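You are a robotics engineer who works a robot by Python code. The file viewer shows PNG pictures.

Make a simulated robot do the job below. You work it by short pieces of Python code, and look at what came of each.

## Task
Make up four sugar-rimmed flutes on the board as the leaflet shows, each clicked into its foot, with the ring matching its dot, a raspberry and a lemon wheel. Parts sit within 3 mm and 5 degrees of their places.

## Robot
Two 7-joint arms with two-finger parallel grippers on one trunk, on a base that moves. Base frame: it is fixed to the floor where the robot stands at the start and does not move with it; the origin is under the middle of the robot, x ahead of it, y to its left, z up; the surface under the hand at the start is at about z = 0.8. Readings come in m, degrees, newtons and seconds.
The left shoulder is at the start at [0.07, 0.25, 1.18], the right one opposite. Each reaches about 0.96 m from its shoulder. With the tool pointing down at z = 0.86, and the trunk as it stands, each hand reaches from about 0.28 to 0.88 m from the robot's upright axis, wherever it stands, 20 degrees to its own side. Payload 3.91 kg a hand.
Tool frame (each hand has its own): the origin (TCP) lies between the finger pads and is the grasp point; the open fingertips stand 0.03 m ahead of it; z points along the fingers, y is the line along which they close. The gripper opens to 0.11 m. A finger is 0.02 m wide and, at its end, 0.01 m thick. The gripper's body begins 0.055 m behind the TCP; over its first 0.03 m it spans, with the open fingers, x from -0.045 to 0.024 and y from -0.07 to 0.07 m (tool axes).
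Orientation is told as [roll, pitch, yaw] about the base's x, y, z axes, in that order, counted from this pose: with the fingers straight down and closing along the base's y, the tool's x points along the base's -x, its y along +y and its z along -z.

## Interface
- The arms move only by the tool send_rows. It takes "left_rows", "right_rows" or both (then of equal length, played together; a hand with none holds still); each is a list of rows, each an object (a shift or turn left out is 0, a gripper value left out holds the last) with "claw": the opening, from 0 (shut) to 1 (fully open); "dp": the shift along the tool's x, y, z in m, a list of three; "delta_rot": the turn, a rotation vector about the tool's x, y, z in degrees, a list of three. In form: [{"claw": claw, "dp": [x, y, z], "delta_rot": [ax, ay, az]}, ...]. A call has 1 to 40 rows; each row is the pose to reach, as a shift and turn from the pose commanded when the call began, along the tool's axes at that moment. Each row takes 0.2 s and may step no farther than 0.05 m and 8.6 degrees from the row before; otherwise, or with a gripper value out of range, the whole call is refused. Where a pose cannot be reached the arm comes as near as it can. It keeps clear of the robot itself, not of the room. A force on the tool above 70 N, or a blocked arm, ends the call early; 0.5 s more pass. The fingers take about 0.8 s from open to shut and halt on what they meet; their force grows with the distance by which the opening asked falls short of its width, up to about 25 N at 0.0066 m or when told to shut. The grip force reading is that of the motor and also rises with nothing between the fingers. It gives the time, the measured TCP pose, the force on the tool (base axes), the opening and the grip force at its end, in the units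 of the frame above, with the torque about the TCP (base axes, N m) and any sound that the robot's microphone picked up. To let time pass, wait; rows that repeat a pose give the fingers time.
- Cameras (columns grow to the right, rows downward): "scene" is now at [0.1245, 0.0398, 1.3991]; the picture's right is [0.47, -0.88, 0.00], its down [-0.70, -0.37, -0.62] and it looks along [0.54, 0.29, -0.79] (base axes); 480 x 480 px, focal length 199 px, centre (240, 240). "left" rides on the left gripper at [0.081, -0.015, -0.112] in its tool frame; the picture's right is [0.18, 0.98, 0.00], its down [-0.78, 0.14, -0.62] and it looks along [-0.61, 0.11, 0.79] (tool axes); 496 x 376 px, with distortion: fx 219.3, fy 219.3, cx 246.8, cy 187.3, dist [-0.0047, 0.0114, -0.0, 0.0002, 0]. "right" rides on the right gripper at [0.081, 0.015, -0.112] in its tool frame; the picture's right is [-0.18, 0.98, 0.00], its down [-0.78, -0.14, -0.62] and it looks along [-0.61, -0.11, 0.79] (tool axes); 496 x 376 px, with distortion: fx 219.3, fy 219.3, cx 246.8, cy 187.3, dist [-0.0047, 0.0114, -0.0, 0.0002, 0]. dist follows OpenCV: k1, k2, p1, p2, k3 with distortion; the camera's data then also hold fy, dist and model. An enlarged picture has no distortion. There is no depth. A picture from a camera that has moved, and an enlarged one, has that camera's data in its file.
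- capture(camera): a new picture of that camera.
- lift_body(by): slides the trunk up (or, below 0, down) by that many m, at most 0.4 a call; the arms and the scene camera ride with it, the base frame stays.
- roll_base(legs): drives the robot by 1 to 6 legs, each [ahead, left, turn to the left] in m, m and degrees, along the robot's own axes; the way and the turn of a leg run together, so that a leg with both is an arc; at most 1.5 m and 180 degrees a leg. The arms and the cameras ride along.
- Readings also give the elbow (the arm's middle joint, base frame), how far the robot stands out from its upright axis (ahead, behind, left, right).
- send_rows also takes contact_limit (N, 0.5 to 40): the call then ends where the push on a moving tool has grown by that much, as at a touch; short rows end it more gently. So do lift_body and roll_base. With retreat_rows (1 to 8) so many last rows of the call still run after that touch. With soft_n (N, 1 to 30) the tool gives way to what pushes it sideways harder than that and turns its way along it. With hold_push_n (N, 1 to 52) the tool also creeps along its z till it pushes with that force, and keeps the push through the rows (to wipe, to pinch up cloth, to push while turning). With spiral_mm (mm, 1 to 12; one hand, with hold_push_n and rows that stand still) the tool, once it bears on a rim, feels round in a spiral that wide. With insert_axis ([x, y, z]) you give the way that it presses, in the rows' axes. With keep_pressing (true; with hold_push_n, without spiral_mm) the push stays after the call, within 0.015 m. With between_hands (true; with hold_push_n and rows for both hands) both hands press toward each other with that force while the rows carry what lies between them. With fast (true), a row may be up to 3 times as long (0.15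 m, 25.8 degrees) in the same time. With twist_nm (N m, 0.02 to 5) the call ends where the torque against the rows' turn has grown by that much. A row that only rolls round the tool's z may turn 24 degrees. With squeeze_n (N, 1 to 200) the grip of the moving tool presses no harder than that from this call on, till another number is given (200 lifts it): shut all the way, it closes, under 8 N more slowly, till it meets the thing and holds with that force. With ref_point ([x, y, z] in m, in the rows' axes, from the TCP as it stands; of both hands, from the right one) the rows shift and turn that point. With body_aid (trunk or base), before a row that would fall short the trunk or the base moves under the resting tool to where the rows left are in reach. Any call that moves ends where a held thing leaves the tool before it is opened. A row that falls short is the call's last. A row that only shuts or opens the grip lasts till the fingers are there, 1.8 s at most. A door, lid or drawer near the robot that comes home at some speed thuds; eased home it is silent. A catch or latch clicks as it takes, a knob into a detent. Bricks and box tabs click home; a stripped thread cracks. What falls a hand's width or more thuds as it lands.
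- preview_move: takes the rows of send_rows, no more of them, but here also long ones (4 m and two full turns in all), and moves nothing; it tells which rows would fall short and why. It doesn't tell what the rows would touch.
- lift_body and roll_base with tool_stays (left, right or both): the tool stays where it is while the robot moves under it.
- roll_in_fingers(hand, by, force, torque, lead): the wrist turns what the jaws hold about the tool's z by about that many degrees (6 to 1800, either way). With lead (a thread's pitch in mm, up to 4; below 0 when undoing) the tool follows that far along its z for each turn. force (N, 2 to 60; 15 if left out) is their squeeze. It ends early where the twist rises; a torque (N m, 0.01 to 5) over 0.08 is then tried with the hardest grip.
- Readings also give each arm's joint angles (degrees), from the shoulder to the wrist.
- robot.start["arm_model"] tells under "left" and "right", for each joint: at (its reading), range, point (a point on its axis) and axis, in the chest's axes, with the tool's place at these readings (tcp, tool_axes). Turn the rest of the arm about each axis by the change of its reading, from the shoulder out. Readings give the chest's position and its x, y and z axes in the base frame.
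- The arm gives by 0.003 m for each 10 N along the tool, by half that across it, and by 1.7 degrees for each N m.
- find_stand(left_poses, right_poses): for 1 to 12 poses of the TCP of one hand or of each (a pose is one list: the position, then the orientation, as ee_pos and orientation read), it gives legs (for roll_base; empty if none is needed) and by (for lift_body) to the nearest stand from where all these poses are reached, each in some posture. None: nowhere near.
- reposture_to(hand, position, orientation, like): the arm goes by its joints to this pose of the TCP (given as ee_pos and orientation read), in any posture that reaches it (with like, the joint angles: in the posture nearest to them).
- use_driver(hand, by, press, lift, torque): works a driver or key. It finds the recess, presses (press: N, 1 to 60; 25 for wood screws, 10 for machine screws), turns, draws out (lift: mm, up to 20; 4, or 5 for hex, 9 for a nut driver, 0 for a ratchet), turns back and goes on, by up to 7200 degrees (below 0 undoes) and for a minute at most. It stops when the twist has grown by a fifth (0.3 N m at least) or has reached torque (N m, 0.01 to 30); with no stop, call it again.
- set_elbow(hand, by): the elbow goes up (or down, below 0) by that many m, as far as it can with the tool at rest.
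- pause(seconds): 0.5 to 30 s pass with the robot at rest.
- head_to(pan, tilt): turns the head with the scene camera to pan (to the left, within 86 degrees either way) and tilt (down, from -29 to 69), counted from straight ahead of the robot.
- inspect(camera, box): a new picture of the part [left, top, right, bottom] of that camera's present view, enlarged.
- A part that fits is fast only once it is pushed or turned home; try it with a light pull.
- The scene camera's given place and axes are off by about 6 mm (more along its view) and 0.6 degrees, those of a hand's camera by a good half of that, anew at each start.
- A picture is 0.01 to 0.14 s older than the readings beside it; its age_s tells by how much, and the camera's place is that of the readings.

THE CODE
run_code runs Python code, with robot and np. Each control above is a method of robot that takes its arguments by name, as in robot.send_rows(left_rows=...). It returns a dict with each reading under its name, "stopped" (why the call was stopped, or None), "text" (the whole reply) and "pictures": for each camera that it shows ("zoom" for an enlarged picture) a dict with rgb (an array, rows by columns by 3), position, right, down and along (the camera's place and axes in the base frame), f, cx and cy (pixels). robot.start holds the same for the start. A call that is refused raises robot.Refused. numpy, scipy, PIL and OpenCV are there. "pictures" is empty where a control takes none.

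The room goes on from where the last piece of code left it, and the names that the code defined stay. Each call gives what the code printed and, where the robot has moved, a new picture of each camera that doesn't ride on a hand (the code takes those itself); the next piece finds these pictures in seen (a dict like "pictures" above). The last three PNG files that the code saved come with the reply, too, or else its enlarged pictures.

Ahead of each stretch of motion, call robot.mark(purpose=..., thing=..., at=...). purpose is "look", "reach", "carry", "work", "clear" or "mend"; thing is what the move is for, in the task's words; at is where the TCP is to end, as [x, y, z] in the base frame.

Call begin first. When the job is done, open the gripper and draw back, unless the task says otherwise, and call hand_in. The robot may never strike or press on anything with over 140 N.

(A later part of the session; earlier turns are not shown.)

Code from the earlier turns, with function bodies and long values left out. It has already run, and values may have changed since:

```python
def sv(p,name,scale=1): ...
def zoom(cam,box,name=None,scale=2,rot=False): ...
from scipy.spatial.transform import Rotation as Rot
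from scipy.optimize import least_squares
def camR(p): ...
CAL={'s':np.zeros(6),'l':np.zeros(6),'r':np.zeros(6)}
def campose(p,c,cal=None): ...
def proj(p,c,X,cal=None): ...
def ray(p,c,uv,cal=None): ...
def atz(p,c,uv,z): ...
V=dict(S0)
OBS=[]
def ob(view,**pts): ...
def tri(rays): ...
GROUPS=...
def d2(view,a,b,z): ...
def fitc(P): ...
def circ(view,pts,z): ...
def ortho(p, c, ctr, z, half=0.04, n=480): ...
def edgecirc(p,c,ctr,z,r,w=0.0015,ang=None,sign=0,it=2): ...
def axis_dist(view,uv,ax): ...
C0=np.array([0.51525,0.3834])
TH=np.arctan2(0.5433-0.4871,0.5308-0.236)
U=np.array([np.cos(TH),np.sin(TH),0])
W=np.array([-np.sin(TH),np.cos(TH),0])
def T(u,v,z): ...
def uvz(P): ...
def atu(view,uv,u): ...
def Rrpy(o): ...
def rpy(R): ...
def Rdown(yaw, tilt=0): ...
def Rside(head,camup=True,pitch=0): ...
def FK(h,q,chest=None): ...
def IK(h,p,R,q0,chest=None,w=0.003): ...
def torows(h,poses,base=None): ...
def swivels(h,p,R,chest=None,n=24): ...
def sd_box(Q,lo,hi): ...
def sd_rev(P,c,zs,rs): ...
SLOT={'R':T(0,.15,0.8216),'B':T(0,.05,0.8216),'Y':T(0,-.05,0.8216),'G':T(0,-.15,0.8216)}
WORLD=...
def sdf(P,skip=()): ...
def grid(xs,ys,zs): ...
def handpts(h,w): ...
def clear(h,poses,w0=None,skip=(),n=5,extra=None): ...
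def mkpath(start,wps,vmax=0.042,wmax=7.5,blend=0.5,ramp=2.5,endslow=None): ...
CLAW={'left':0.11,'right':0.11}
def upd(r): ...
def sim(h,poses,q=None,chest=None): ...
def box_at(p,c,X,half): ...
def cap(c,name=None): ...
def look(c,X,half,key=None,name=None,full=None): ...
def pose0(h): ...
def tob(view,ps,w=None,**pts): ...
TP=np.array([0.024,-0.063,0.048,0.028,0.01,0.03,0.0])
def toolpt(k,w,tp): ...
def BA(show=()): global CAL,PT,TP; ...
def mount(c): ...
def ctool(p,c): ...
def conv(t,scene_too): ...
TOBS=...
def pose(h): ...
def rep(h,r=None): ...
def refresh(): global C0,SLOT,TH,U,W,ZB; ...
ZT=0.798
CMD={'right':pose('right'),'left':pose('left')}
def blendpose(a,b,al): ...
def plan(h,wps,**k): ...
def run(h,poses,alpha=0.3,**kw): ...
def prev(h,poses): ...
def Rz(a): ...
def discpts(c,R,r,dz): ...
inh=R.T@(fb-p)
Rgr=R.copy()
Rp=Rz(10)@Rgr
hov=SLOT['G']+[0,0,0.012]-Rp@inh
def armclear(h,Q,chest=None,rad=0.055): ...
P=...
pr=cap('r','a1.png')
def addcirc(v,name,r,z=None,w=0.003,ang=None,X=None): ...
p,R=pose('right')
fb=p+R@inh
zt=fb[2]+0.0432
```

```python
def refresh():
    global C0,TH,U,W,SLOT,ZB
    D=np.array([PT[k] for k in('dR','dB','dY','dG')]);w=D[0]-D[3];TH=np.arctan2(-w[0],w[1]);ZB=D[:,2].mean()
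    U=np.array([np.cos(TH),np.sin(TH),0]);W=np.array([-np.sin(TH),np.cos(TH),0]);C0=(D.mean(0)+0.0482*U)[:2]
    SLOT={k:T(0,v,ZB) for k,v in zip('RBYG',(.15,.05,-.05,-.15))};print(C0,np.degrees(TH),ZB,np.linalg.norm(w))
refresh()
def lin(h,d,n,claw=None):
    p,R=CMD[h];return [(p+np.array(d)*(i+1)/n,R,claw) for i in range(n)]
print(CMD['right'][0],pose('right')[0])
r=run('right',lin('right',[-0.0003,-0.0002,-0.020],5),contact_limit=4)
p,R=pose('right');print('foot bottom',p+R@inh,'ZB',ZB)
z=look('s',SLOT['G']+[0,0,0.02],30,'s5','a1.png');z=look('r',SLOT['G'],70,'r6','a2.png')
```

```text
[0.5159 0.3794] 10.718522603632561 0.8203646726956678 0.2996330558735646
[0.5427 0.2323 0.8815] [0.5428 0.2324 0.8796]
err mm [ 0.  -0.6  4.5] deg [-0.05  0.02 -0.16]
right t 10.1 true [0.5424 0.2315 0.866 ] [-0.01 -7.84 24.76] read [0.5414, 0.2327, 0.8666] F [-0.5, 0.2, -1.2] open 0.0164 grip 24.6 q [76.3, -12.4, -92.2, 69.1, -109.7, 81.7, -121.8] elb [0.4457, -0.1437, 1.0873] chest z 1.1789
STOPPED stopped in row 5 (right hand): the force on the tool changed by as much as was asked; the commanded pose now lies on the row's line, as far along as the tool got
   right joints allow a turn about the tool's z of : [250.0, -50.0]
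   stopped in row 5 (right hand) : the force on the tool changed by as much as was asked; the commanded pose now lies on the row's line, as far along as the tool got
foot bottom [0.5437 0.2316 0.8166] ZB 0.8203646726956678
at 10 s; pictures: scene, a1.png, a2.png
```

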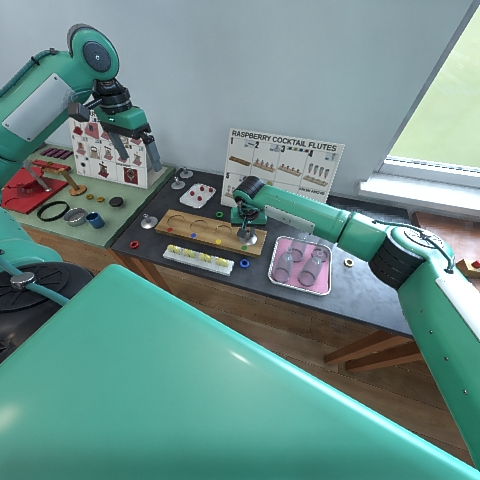

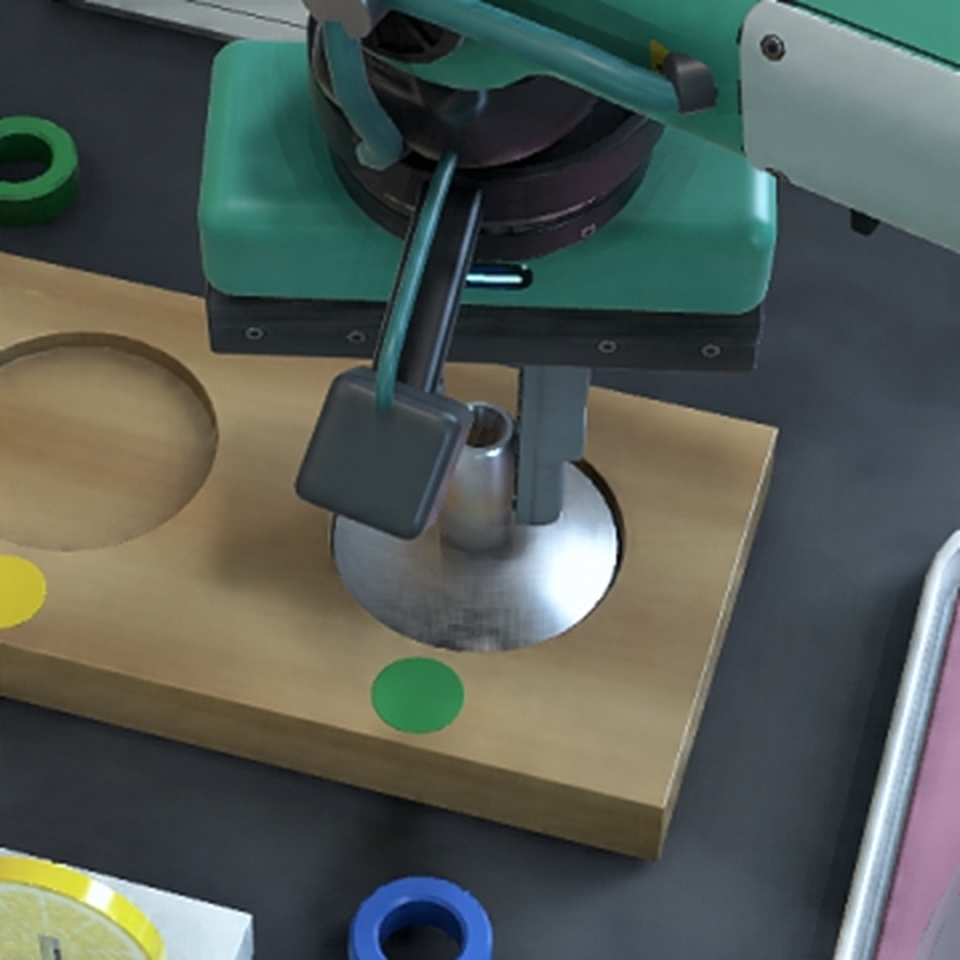

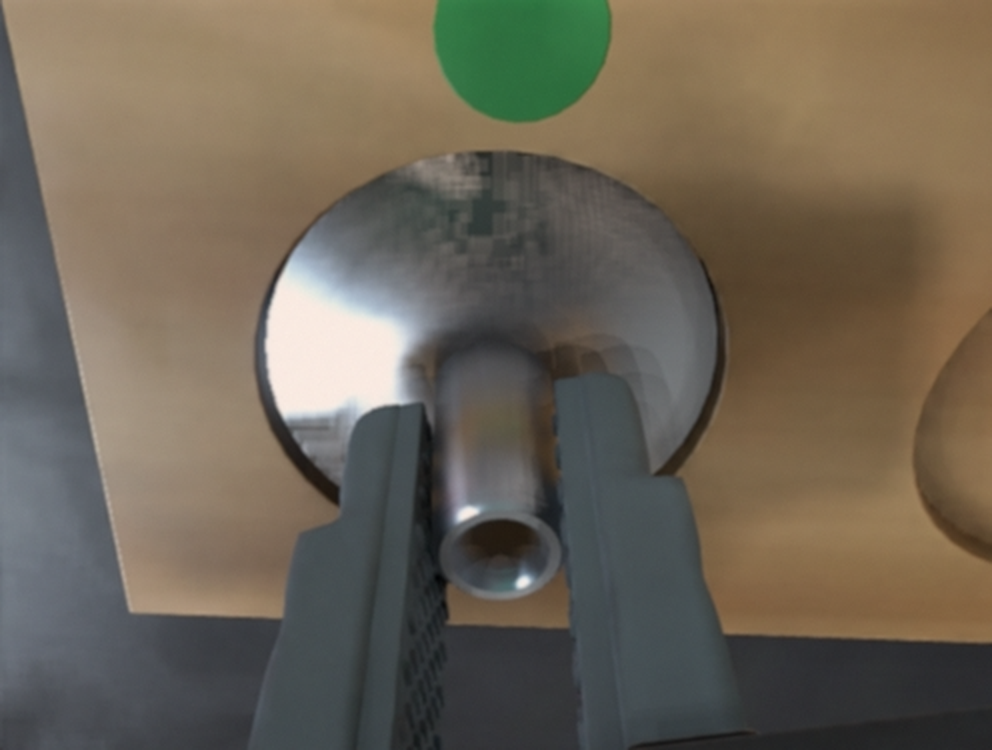

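```python
ZT=0.7970
def addcirc2(v,X,r,w=0.002,ang=None): 
    c,rr,sd,n=edgecirc(V[v],v[0],X,X[2],r,w=w,ang=ang,it=3);return c,round(rr,4),round(sd*1000,2),n
print(PT['rY'],PT['rB'],PT['rR'],PT['rG'])
WORLD['sG']=('foot',np.r_[SLOT['G'][:2],ZB-0.005])
for k,n in(('fB','cB'),('fC','cC'),('fD','cD')):WORLD[k]=('inv',PT[n][:2]+[0.0007,0])
WORLD['table']=('box',((-0.175,-0.9,0.77),(0.374,1.2,ZT)))
p,R=CMD['right'];RY=PT['rY'].copy()
for yaw in(-70,-55,-40,-20,0,20,40,50):
    Rr=Rdown(yaw);g=np.r_[RY[:2],ZT+0.032]
    P=plan('right',[(p+[0,0,0.17],R,0.04),(g+[0,0,0.22],Rr,0.045),(g,Rr,0.045)]);Q,E=sim('right',P)
    print(yaw,len(P),Q[-1].round(),round(E,4),clear('right',P[2:],skip=('table','sG','board'),n=3),armclear('right',Q))
```

```text
[ 0.6195 -0.1216  0.8073] [0.4477 0.1974 0.8073] [0.3285 0.599  0.8073] [0.6102 0.3994 0.8071]
-70 22 [  69.   29.  -82.   87. -109.   86.  -52.] 0.0 [(('cam', 'fD'), 1, 19), (('tip', 'fC'), 43, 6), (('tip', 'tray'), 44, 18)] (np.float64(0.054), 'fD', 21)
-55 20 [  69.   29.  -83.   87. -108.   86.  -67.] 0.0 [(('cam', 'fD'), 2, 17), (('fing', 'tray'), 37, 17), (('tip', 'tray'), 37, 16)] (np.float64(0.054), 'fD', 19)
-40 18 [  70.   29.  -84.   87. -108.   85.  -82.] 0.0 [(('cam', 'fD'), 18, 15), (('body', 'fD'), 30, 15), (('fing', 'tray'), 30, 15)] (np.float64(0.054), 'fD', 17)
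-20 18 [  70.   29.  -85.   87. -107.   85. -102.] 0.0 [(('body', 'fD'), 7, 15), (('fing', 'tray'), 25, 15), (('tip', 'tray'), 26, 14)] (np.float64(0.054), 'fD', 17)
0 18 [  71.   29.  -86.   87. -106.   84. -122.] 0.0 [(('body', 'fD'), 5, 15), (('fing', 'tray'), 24, 15), (('tip', 'tray'), 26, 14)] (np.float64(0.054), 'fD', 17)
20 18 [  71.   29.  -87.   87. -106.   84. -141.] 0.0 [(('body', 'fD'), 5, 15), (('fing', 'tray'), 24, 15), (('tip', 'tray'), 26, 14)] (np.float64(0.054), 'fD', 17)
40 18 [  72.   29.  -87.   87. -106.   83. -161.] 0.0 [(('body', 'fD'), 0, 15), (('fing', 'tray'), 25, 15), (('tip', 'tray'), 26, 14)] (np.float64(0.054), 'fD', 17)
50 18 [  72.   29.  -88.   87. -105.   83. -171.] 0.0 [(('body', 'fD'), 1, 15), (('fing', 'tray'), 27, 15), (('tip', 'tray'), 28, 14)] (np.float64(0.054), 'fD', 17)
at 10 s; pictures: none, as the robot has not moved
```

```python
for yaw,tilt in((-35,0),(-38,-5),(-42,-8),(-35,-8)):
    Rr=Rdown(yaw,tilt);g=np.r_[RY[:2],ZT+0.008]-0.024*Rr[:,2]
    print(yaw,tilt,clear('right',[(g+[0,0,dz],Rr,0.045) for dz in np.linspace(0,0.2,21)],skip=('table','sG','board'),n=3))
Rr=Rdown(-36,0);g=np.r_[RY[:2],ZT+0.032]
p,R=CMD['right']
robot.mark(purpose='clear',thing='foot',at=[float(x) for x in p+[0,0,0.05]])
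P=[(p,R,0.034)];CLAW['right']=0.034;P+=plan('right',[(p+[0,0,0.045],R,0.036)],endslow=0.1)
P2=mkpath((p,R,0.034),[(p+[0,0,0.18],R,0.04),(g+[0.01,-0.02,0.225],Rr,0.046),(g+[0,0,0.045],Rr,0.046)]);P=[(p,R,0.034)]+P2
print(len(P),clear('right',P[3:],skip=('table','board'),n=4),armclear('right',sim('right',P)[0]),prev('right',P))
```

```text
-35 0 [(('body', 'fD'), 23, 0), (('cam', 'fD'), 26, 0), (('fing', 'tray'), 29, 0)]
-38 -5 [(('cam', 'fD'), 21, 0), (('tip', 'tray'), 30, 0), (('fing', 'tray'), 31, 0)]
-42 -8 [(('cam', 'fD'), 18, 0), (('tip', 'tray'), 31, 0), (('fing', 'tray'), 34, 0)]
-35 -8 [(('cam', 'fD'), 26, 0), (('tip', 'tray'), 29, 0), (('fing', 'tray'), 31, 0)]
19 [(('body', 'fD'), 32, 15), (('cam', 'fD'), 36, 15), (('tip', 'tray'), 43, 15), (('fing', 'fD'), 44, 15)] (np.float64(0.048), 'fA', 0) every row is in reach
at 10 s; pictures: scene
```

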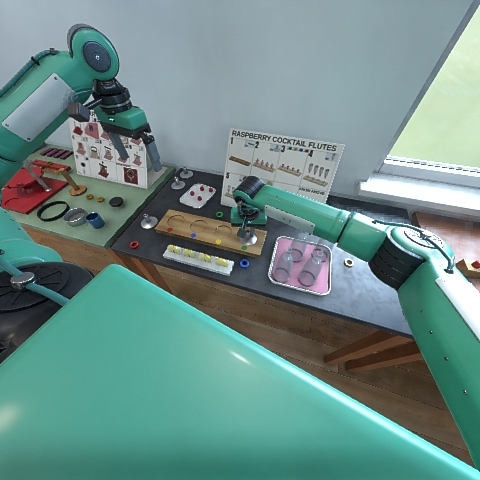

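```python
def fl(x): return [float(v) for v in x]
def release(h,w,d,thing,**k):
    p,R=CMD[h];robot.mark(purpose='clear',thing=thing,at=fl(p+d))
    return run(h,[(p,R,w)]+mkpath((p,R,w),[(p+d,R,w)],endslow=0.5,**k))
r=release('right',0.034,np.array([0,0,0.06]),'foot')
Rr=Rdown(-35,0);p,R=CMD['right']
P=plan('right',[(p+[0,-0.01,0.13],R,0.04),(g+[0.01,-0.02,0.225],Rr,0.046),(g+[0,0,0.04],Rr,0.046)],ramp=1.5)
print(len(P),clear('right',P,skip=('table','board'),n=4))
robot.mark(purpose='reach',thing='yellow ring',at=fl(g))
r=run('right',P)
pr=cap('r','a1.png');z=look('r',RY,60,'r7','a2.png',pr);z=look('s',SLOT['G']+[0,0,0.02],30,'s6','a3.png')
print(addcirc2('r7',RY,0.0152),addcirc2('r7',RY,0.0095))
```

```text
err mm [ 2.5  1.6 -2.3] deg [-0.04 -0.02 -0.01]
right t 11.6 true [0.545  0.2331 0.9237] [-0.06 -7.83 24.76] read [0.5444, 0.2324, 0.9251] F [0.0, -0.3, 0.4] open 0.0343 grip 0.1 q [81.0, -12.3, -88.9, 70.6, -106.2, 85.7, -121.7] elb [0.4531, -0.1475, 1.1189] chest z 1.1789
   right joints allow a turn about the tool's z of : [270.0, -50.0]
16 [(('body', 'fD'), 30, 15), (('cam', 'fD'), 36, 15), (('tip', 'tray'), 39, 15), (('fing', 'fD'), 43, 15)]
err mm [ 1.6 -1.2  0.4] deg [ 0.1  -0.09  0.27]
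right t 15.1 true [ 0.6211 -0.1228  0.8694] [  0.13  -0.01 -34.73] read [0.6217, -0.122, 0.8705] F [-1.5, -0.6, 0.9] open 0.0465 grip 0.1 q [74.2, 29.9, -84.3, 89.9, -103.8, 87.6, -85.7] elb [0.4107, -0.4354, 1.0825] chest z 1.177
   right joints allow a turn about the tool's z of : [270.0, -80.0]
(array([ 0.6187, -0.1239]), np.float64(0.0149), np.float64(0.38), 90) (array([ 0.6188, -0.1239]), np.float64(0.0097), np.float64(0.37), 90)
at 15 s; pictures: scene, a1.png, a2.png, a3.png
```

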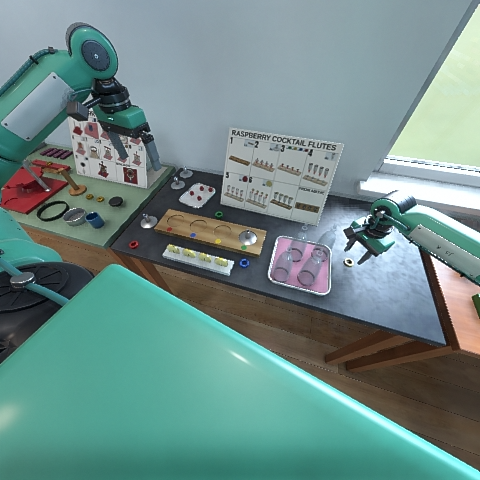

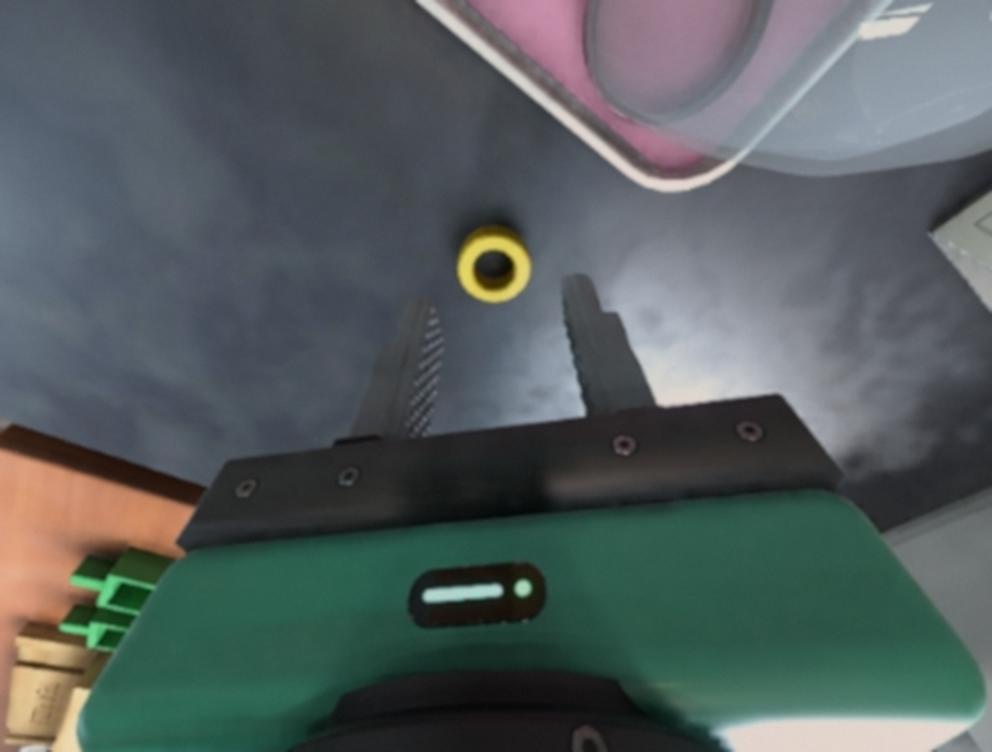

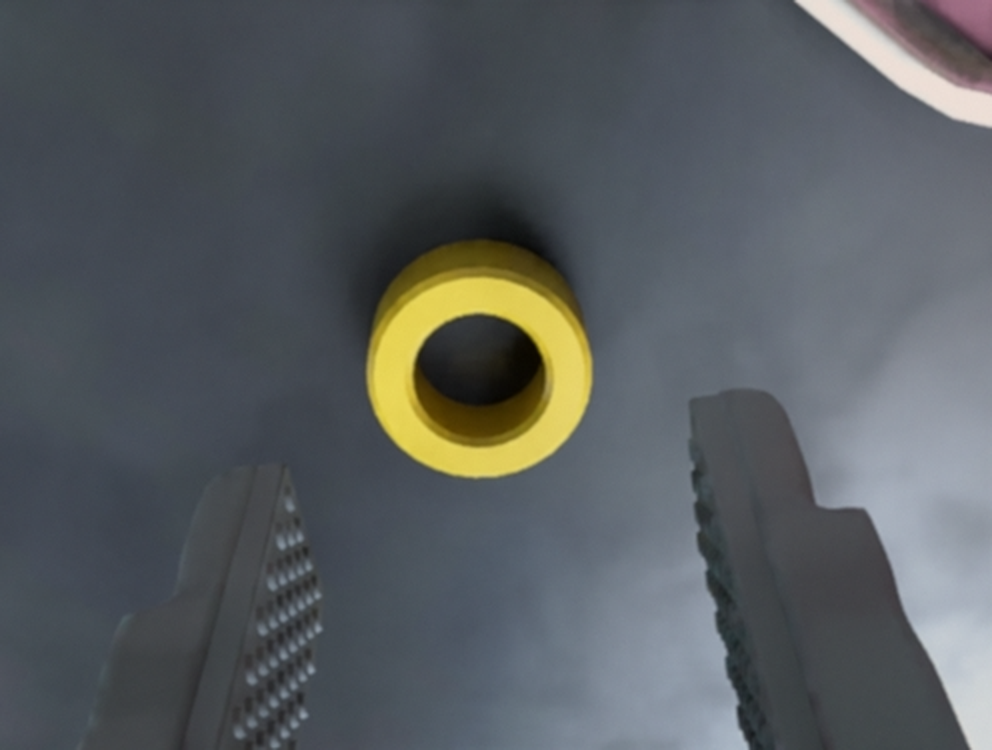

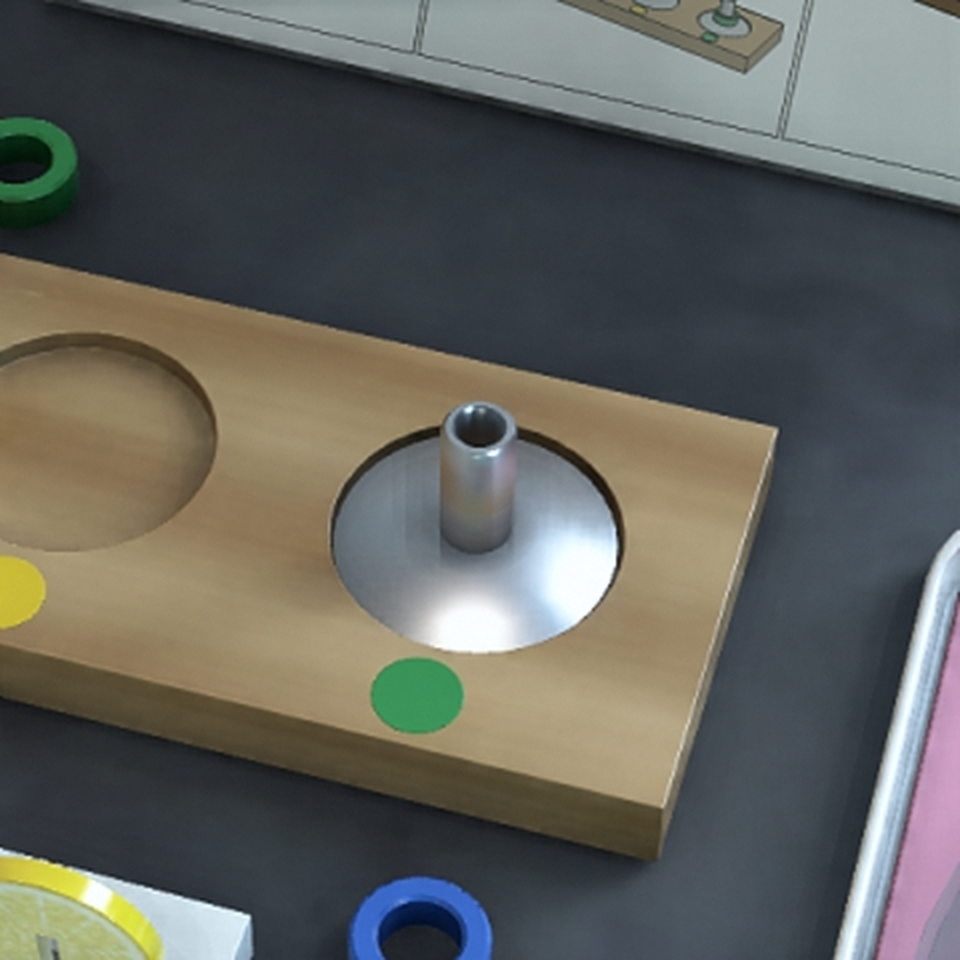

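```python
ob('r7',rY=(480,372))
V['r8']=zoom('right',[356,60,496,166],'a1.png')
V['s7']=look('s',pose('right')[0]+[0,0,0.03],40,None,'a2.png')
BA(('f4','dG','dY','dR','rY'))
print(atz(V['r7'],'r',(240,186),PT['rY'][2]),2*proj(V['r8'],'r',[PT['lBR'],PT['lc']]))
p,R=pose('right');print(2*proj(V['s7'],'s',[p+R@toolpt(k,0.0465,TP) for k in('s1','s2','s3','s4','tPp','tPm')]))
```

```text
rms 0.72 [(('sE', 'rY'), array([-0.2,  2.8])), (('s1', 'lc'), array([-2.6,  0.1])), (('r7', 'rY'), array([4.2, 0.7]))] TP [ 0.0225 -0.0621  0.0459  0.0252  0.0097  0.0309  0.0007]
s [ 0.8 -2.3 -1.9] [-0.15 -0.26  0.31] sd [0.4 0.8 0.8] [0.05 0.03 0.02]
l [-3.2 -0.4  4.6] [ 0.41 -0.2   0.41] sd [0.2 0.6 0.8] [0.06 0.05 0.04]
r [-1.5  0.9 -2.4] [-0.25 -0.41 -0.42] sd [0.1 0.6 0.8] [0.05 0.04 0.05]
dG [0.4958 0.2232 0.8213] [0.4 0.3 1. ]
dR [0.4402 0.5175 0.8213] [0.5 0.5 1. ]
dY [0.4774 0.3211 0.8213] [0.4 0.3 1. ]
f4 [ 0.7575 -0.054   0.8412] [0.6 0.2 1.1]
rY [ 0.6181 -0.1218  0.8082] [0.5 0.4 1. ]
[ 0.6172 -0.1225  0.8082] [[801.45   397.3059]
 [948.036  373.8367]]
[[332.9033 311.3053]
 [395.7594 367.2835]
 [559.6738 513.2618]
 [631.4774 577.2083]
 [283.4703 560.0116]
 [415.6387 689.5147]]
at 15 s; pictures: a1.png, a2.png
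```

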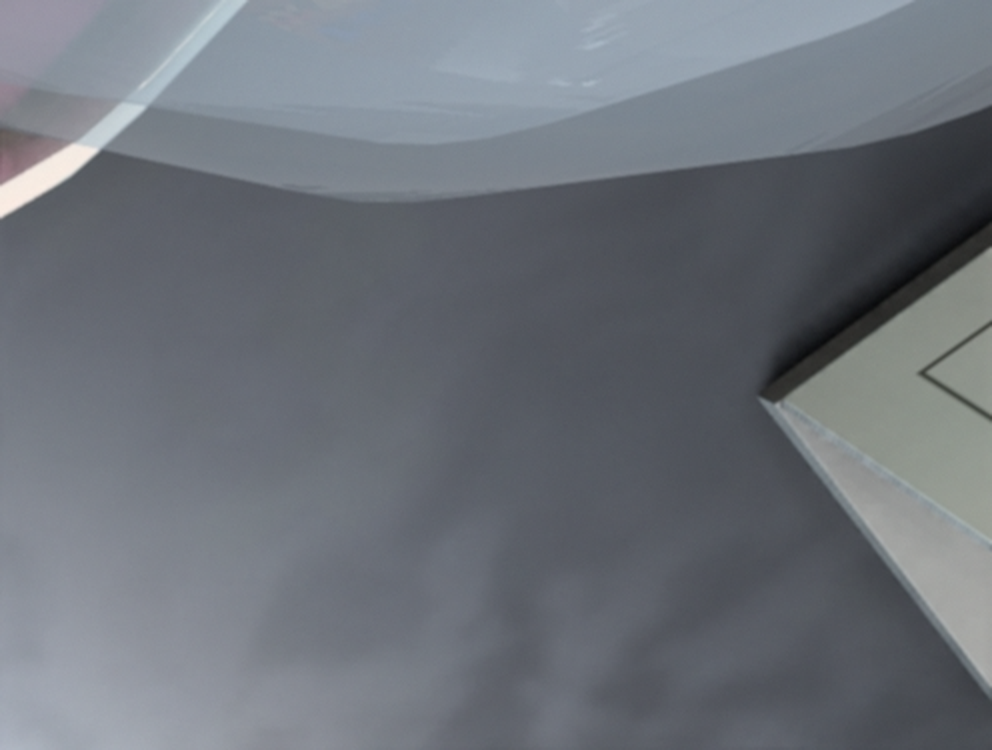

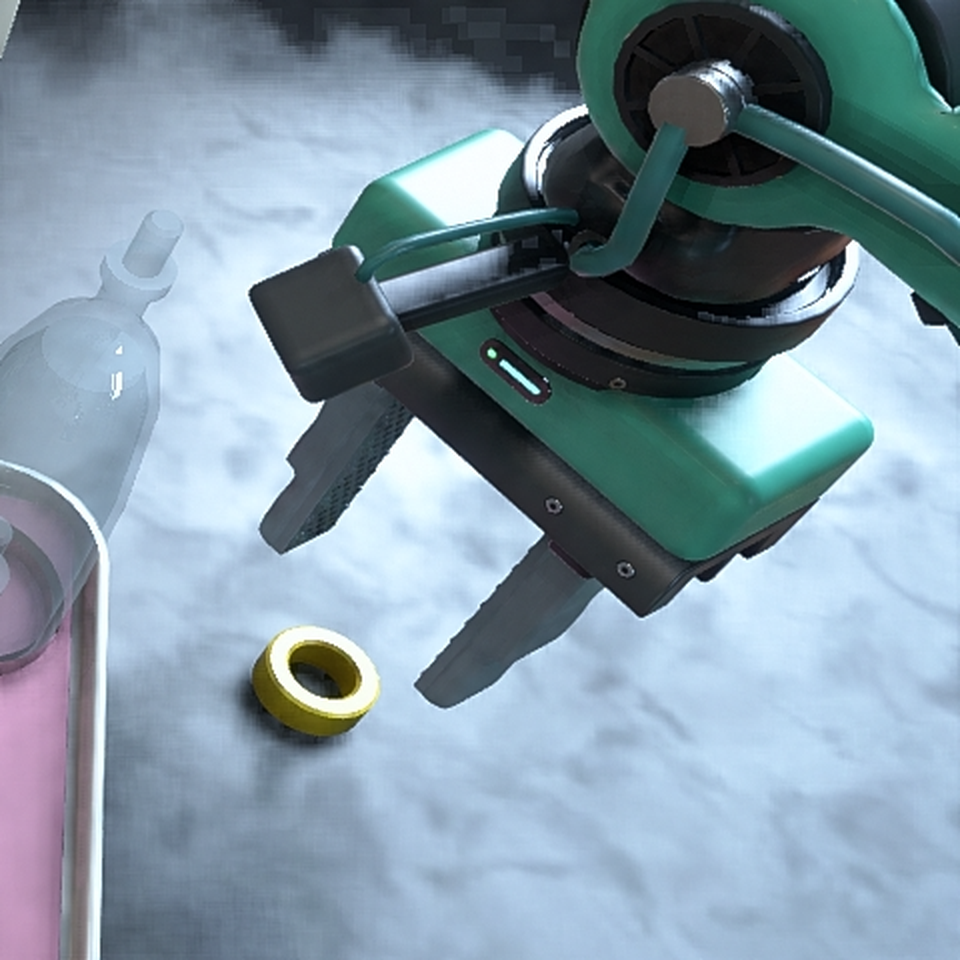

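```python
ob('r8',lc=(921,373));tob('s7',pose('right'),0.0465,s3=(554,506),s4=(626,570));ob('s7',rY=(323,671))
HSTA={'sH1':'rA','sH3':'rA','sH2':'lA','s1':'r1','s4':'r4','s7':'r7'}
def skey(v): return (v[0],)+tuple(np.round(V[v]['position'],4))
DELTA={}
def BA(show=()):
    global CAL,PT,TP
    names=sorted({k for _,k,_ in OBS}); names=[n for n in names if len({tuple(np.round(V[v]['position'],2)) for v,k,_ in OBS if k==n})>1]
    X0=np.array([PT[n] if n in PT else tri([ray(V[v],v[0],uv) for v,k,uv in OBS if k==n]) for n in names])
    obs=[(v,names.index(k),uv) for v,k,uv in OBS if k in names]
    views=sorted({v for v,_,_ in obs}|{t[0] for t in TOBS}|set(HSTA.values()));vi={v:i for i,v in enumerate(views)}
    stas=sorted({skey(v) for v in views});VS=np.array([stas.index(skey(v)) for v in views]);ns=len(stas)
    ssg=np.array([[.0003]*3+[np.radians(.04)]*3 if s[0]=='s' else [.0008]*3+[np.radians(.15)]*3 for s in stas])
    VR=np.array([camR(V[v]) for v in views]);VP=np.array([V[v]['position'] for v in views]);VC=np.array(['slr'.index(v[0]) for v in views])
    VF=np.array([[V[v]['f'],V[v]['cx'],V[v]['cy']] for v in views])
    iv=np.array([vi[o[0]] for o in obs]+[vi[t[0]] for t in TOBS]);ip=np.array([o[1] for o in obs]);UV=np.array([o[2] for o in obs]+[t[4] for t in TOBS])
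    hv=np.array([vi[HSTA.get(t[0],t[0])] for t in TOBS]);MT=np.array([mount(views[i][0])[0] for i in hv]);MR=np.array([mount(views[i][0])[1] for i in hv])
    sg=np.array([0.00015]*len(obs)+[0.0002 if t[3][0]=='s' else 0.0004 for t in TOBS]);GI=[[names.index(n) for n in g if n in names] for g in GROUPS]
    def res(x):
        cal=x[:18].reshape(3,6);tp=x[18:25];D=x[25:25+6*ns].reshape(-1,6);X=x[25+6*ns:].reshape(-1,3)
        P1=VP+D[VS,:3];R1=Rot.from_rotvec(D[:,3:]).as_matrix()[VS]@VR
        t=P1+np.einsum('nij,nj->ni',R1,cal[VC,:3]);R=R1@Rot.from_rotvec(cal[:,3:]).as_matrix()[VC]
        Rt=R1[hv]@MR.transpose(0,2,1);L=np.array([toolpt(k,w,tp) for _,_,w,k,_ in TOBS])-MT
        XX=np.vstack([X[ip],P1[hv]+np.einsum('nij,nj->ni',Rt,L)])
        Y=np.einsum('ni,nij->nj',XX-t[iv],R[iv]);F=VF[iv]
        e=(F[:,:1]*Y[:,:2]/Y[:,2:]+F[:,1:]-UV)/np.hypot(0.5,F[:,0]*sg/Y[:,2])[:,None];o=[e.ravel()]
        for g in GI: o.append((X[g,2]-X[g,2].mean())/0.00015)
        o+=[x[0:3]/np.array([.003,.003,.005]),x[3:6]/np.radians(.35),(D/ssg).ravel()]
        for j in (6,12): o+=[x[j:j+3]/np.array([.0017,.0017,.003]),x[j+3:j+6]/np.radians(.2)]
        o.append([(tp[4]-.01)/.001,(tp[5]-.03)/.001,tp[6]/.0007])
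        return np.concatenate(o)
    s=least_squares(res,np.r_[CAL['s'],CAL['l'],CAL['r'],TP,np.ravel([DELTA.get(k,np.zeros(6)) for k in stas]),X0.ravel()],loss='soft_l1',f_scale=2,x_scale=1e-3,max_nfev=30)
    x=s.x;CAL={'s':x[0:6],'l':x[6:12],'r':x[12:18]};TP=x[18:25];PT=dict(zip(names,x[25+6*ns:].reshape(-1,3)))
    DELTA.update(dict(zip(stas,x[25:25+6*ns].reshape(-1,6))))
    sd=np.sqrt(np.diag(np.linalg.inv(s.jac.T@s.jac)));lab=[(o[0],names[o[1]]) for o in obs]+[(t[0],t[3]) for t in TOBS]
    r=s.fun[:2*len(lab)].reshape(-1,2)
    print('rms',np.sqrt((r**2).mean()).round(2),[(lab[i],r[i].round(1)) for i in range(len(lab)) if np.abs(r[i]).max()>2.5],'TP',TP)
    for j,c in enumerate('slr'): print(c,(CAL[c][:3]*1000).round(1),np.degrees(CAL[c][3:]).round(2),'sd',(sd[6*j:6*j+3]*1000).round(1),np.degrees(sd[6*j+3:6*j+6]).round(2))
    for i,n in enumerate(names):
        if n in show:print(n,PT[n],(sd[25+6*ns+3*i:28+6*ns+3*i]*1000).round(1))
    if 'delta' in show:
        for k in stas:print(k[0],np.array(k[1:]),(DELTA[k][:3]*1000).round(1),np.degrees(DELTA[k][3:]).round(2))
def campose(p,c,cal=None):
    cal=CAL if cal is None else cal
    D=DELTA.get((c,)+tuple(np.round(p['position'],4)),np.zeros(6))
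    R=Rot.from_rotvec(D[3:]).as_matrix()@camR(p); d=cal[c]
    return np.array(p['position'])+D[:3]+R@d[:3], R@Rot.from_rotvec(d[3:]).as_matrix()
def ctool(p,c):
    D=DELTA.get((c,)+tuple(np.round(p['position'],4)),np.zeros(6))
    t,M=mount(c);R=Rot.from_rotvec(D[3:]).as_matrix()@camR(p)@M.T;return np.array(p['position'])+D[:3]-R@t,R
BA(('f4','dG','dY','dR','rY','delta'));refresh();print(pose('right')[0],CMD['right'][0])
```

```text
rms 0.54 [(('sD', 'cC'), array([-0.7,  2.7]))] TP [ 0.0235 -0.0634  0.0458  0.0252  0.0097  0.0303  0.0008]
s [ 2.  -0.5 -3.6] [-0.01 -0.37  0.29] sd [1.  1.1 1.2] [0.09 0.08 0.07]
l [-3.2 -0.5  3.1] [ 0.25 -0.1   0.28] sd [0.2 0.6 0.8] [0.13 0.11 0.1 ]
r [-2.4  0.8 -3.8] [-0.38 -0.04 -0.38] sd [0.2 0.6 0.8] [0.12 0.09 0.08]
dG [0.4952 0.223  0.8223] [0.6 0.5 1.1]
dR [0.4393 0.5177 0.8223] [0.8 0.8 1.1]
dY [0.4765 0.3211 0.8223] [0.7 0.6 1.1]
f4 [ 0.7561 -0.0537  0.8432] [0.9 0.6 1.2]
rY [ 0.6181 -0.1217  0.8094] [0.7 0.6 1.1]
l [0.3502 0.4885 1.2499] [-0.3 -0.1  0.1] [ 0.02  0.11 -0.13]
l [0.3503 0.4887 1.2503] [-0. -0. -0.] [-0.  0.  0.]
r [0.4497 0.2061 0.9794] [ 0.3  0.2 -0.1] [-0.02  0.02 -0.01]
r [0.4959 0.063  1.1899] [-0.4 -0.9 -0.1] [-0.13  0.05 -0.06]
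r [ 0.5629 -0.0645  0.9814] [0.4 0.6 0.4] [-0.05 -0.12  0.06]
r [ 0.6541 -0.0615  1.    ] [ 0.1  0.2 -0.4] [ 0.01 -0.03 -0.04]
s [0.1244 0.0409 1.3982] [ 0.  -0.1 -0. ] [-0.01 -0.01 -0.  ]
s [0.1245 0.0398 1.3991] [ 0.  0. -0.] [ 0.  0. -0.]
s [0.1246 0.0387 1.3963] [-0. -0.  0.] [ 0.  0. -0.]
s [0.1248 0.0394 1.3996] [-0.   0.1  0. ] [0.01 0.   0.01]
[0.5146 0.3793] 10.754480844594386 0.8222880280174507 0.2999455546470319
[ 0.6218 -0.1222  0.87  ] [ 0.62   -0.1219  0.8691]
at 15 s; pictures: none, as the robot has not moved
```

```python
ZT=0.7995;WORLD['table']=('box',((-0.175,-0.9,0.77),(0.374,1.2,ZT)))
CMD['right']=blendpose(CMD['right'],pose('right'),0.3)
g=np.r_[PT['rY'][:2],ZT+0.0325]
P=plan('right',[(g,Rr,0.044)],vmax=0.015);print(len(P))
r=run('right',P+[(g,Rr,0.0)],squeeze_n=15)
z=look('r',PT['rY'],60,'r9','a1.png');print(addcirc2('r9',PT['rY'],0.0095))
```

```text
5
err mm [-0.6 -0.4  0. ] deg [-0.37  0.17  0.13]
right t 17.2 true [ 0.6175 -0.1221  0.832 ] [ -0.4   -0.07 -34.87] read [0.6171, -0.1206, 0.8316] F [1.4, -0.4, -0.9] open 0.0297 grip 14.7 q [71.5, 29.3, -85.9, 88.5, -106.2, 84.8, -85.8] elb [0.4086, -0.4276, 1.0616] chest z 1.1769
   right joints allow a turn about the tool's z of : [280.0, -80.0]
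(array([ 0.6198, -0.124 ]), np.float64(0.0099), np.float64(0.37), 90)
at 17 s; pictures: scene, a1.png
```

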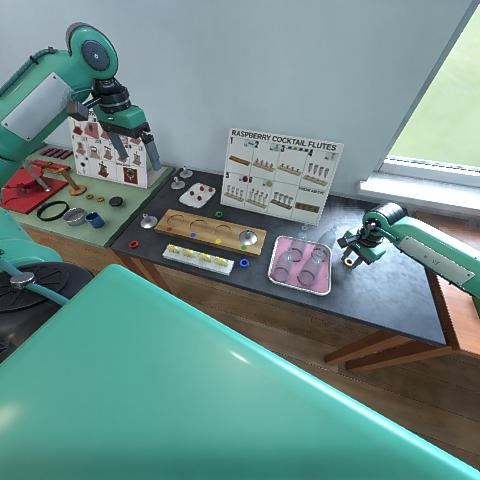

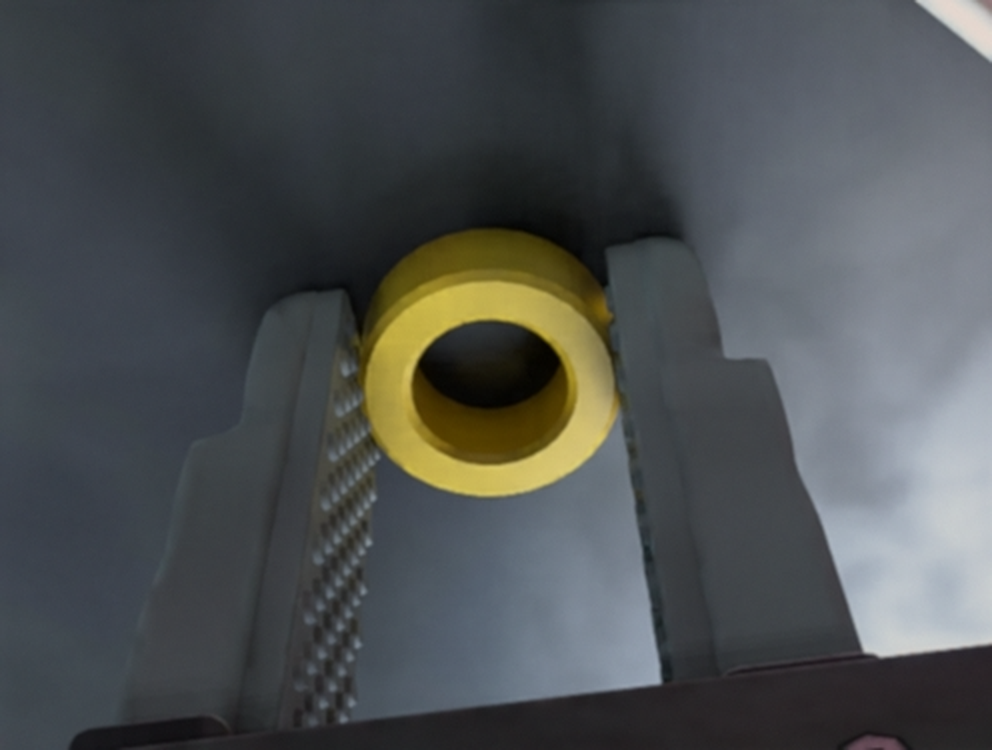

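```python
p,R=CMD['right'];RGRY=pose('right')
robot.mark(purpose='carry',thing='yellow ring',at=fl(p+[0,0,0.21]))
P=plan('right',[(p+[0,0,0.21],R,None)],endslow=1.5);r=run('right',P)
robot.mark(purpose='reach',thing='feet on the left of the table',at=[0.40,0.743,1.14])
r=robot.roll_base(legs=[[-0.03,0.24,0]]);upd(r);print(r['text'])
CMD={h:pose(h) for h in('left','right')}
pl=cap('l','a1.png');pr=cap('r','a2.png')
```

```text
err mm [-1.3 -1.7  2.5] deg [-0.23  0.12  0.14]
right t 19.2 true [ 0.6167 -0.1235  1.0445] [ -0.38  -0.05 -34.82] read [0.618, -0.1241, 1.0434] F [-0.5, 0.3, 0.1] open 0.0297 grip 14.7 q [87.0, 30.2, -77.1, 92.7, -92.2, 101.8, -83.3] elb [0.4265, -0.4335, 1.1611] chest z 1.1769
   right joints allow a turn about the tool's z of : [250.0, -80.0]
time_s: 21.6
left_ee_pos: [0.4034, 0.7379, 1.1383]
left_orientation: [-0.1, 0.2, -0.4]
left_wrist_force: [-1.6, 0.4, 0.2]
left_ft_torque: [-0.01, -0.03, 0.02]
left_opening: 0.1102
left_grip_force: 0.1
left_joint angles: [64.9, 83.9, -38.2, 112.4, 98.3, -115.7, 29.2]
left_elbow: [0.0997, 0.8827, 1.1687]
right_ee_pos: [0.5872, 0.1114, 1.0431]
right_orientation: [-0.4, 0.0, -35.0]
right_wrist_force: [-0.1, 0.2, -0.1]
right_ft_torque: [0.02, 0.02, 0.0]
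right_opening: 0.0297
right_grip_force: 14.5
right_joint angles: [87.1, 30.2, -77.1, 92.6, -92.2, 101.7, -83.3]
right_elbow: [0.3913, -0.1977, 1.1643]
trunk travel left (down, up): [-0.612, 0.328]
robot x, y, heading: [-0.0265, 0.2343, -0.5]
stands out: [0.67, 0.29, 0.721, 0.511]
chest position: [-0.0254, 0.2394, 1.1775]
chest axes: [[1.0, -0.0067, -0.0034], [0.0067, 1.0, -0.001], [0.0034, 0.001, 1.0]]
head pan, tilt: [28.0, 51.8]
at 22 s; pictures: scene, a1.png, a2.png
```

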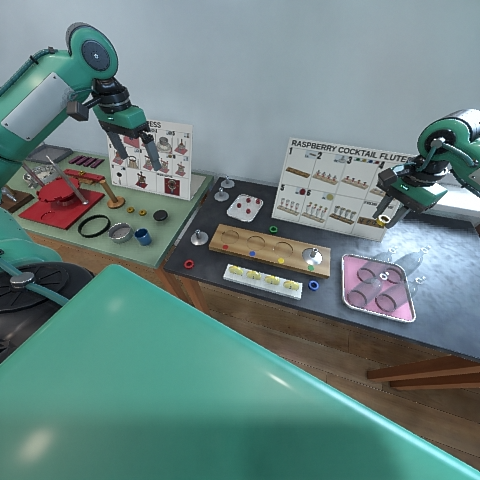

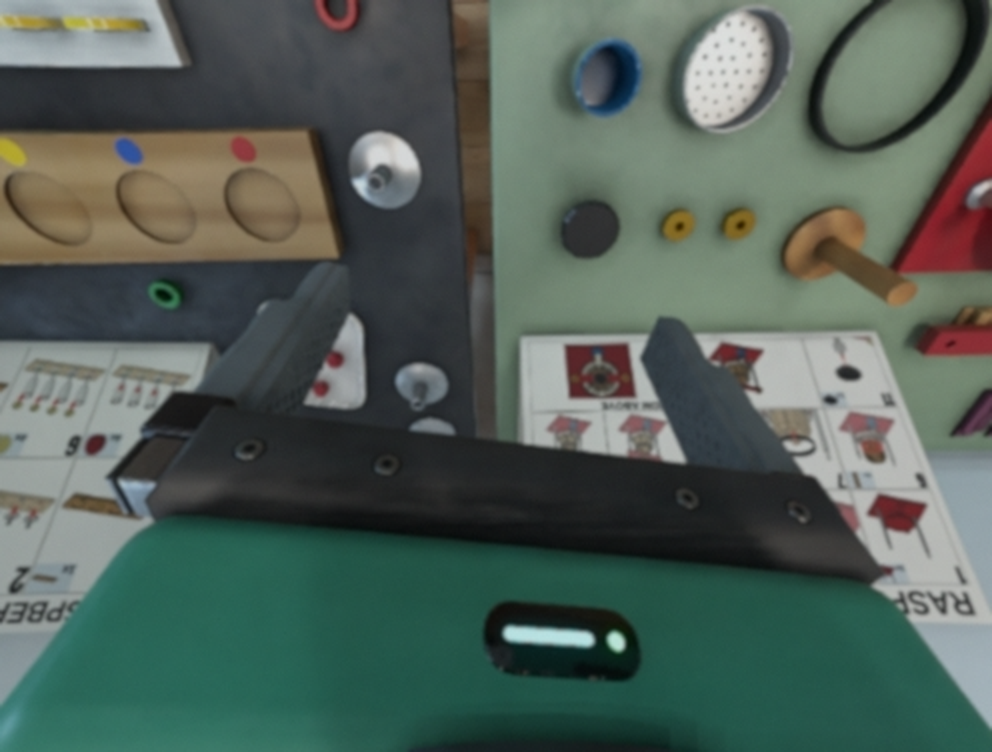

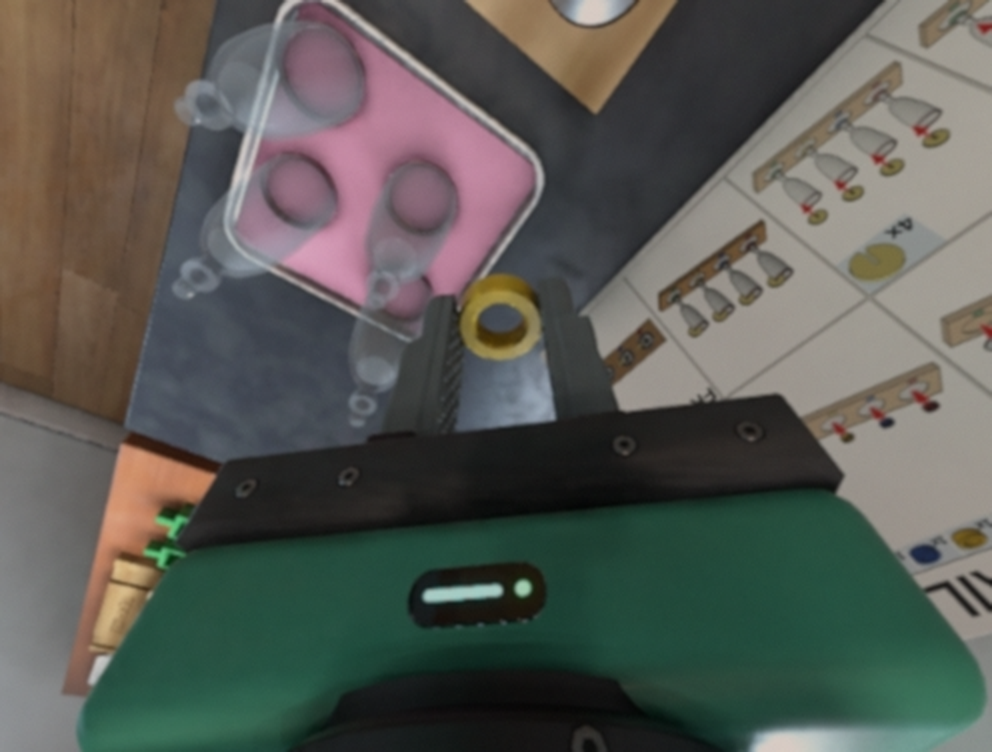

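```python
ps=cap('s')
def chk(v,name,r,w=0.003):
    X=PT[name];c,rr,sd,n=edgecirc(V[v],v[0],X,X[2],r,w=w,it=4);print(v,name,round(rr,4),round(sd*1000,2),n,'d',((c-X[:2])*1000).round(1))
look('s',T(-0.05,0.15,ZB),40,'s10','a1.png',ps);look('s',T(-0.05,-0.10,ZB),40,'s11',None,ps);look('s',T(0.2,0.2,ZB),40,'s12',None,ps);look('s',T(-0.05,-0.35,0.88),45,'s13','a2.png',ps)
look('l',T(-0.05,0.15,ZB),70,'l10',None,pl);look('r',T(-0.05,-0.35,0.9),110,'r10','a3.png',pr)
for v,n in(('s10','dR'),('s10','dB'),('s11','dY'),('s11','dG'),('l10','dR'),('l10','dB')):chk(v,n,0.0104)
for v,ns in(('s10',('f1','rR','bNL','bFL')),('s13',('cB','cC','cD')),('r10',('cB','cC','cD','bFR'))):print(v,ns,2*proj(V[v],v[0],[PT[n] for n in ns]))
```

```text
s10 dR 0.0104 0.11 89 d [-0.4 -0.1]
s10 dB 0.0104 0.1 89 d [-0.5 -0.1]
s11 dY 0.0104 0.11 90 d [-0.4 -0.2]
s11 dG 0.0105 0.1 85 d [-0.7 -0. ]
l10 dR 0.0105 0.1 82 d [-0.  -0.6]
l10 dB 0.0104 0.08 90 d [ 0.5 -0.9]
s10 ('f1', 'rR', 'bNL', 'bFL') [[149.3981 286.665 ]
 [ 44.9767 677.6289]
 [280.1563 463.582 ]
 [412.6025 195.5245]]
s13 ('cB', 'cC', 'cD') [[819.8432 534.9581]
 [534.2369 214.7292]
 [879.2132 209.5195]]
r10 ('cB', 'cC', 'cD', 'bFR') [[257.5626 426.0301]
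 [567.0811 441.1711]
 [535.6072 647.4299]
 [934.9595 151.5542]]
at 22 s; pictures: a1.png, a2.png, a3.png
```

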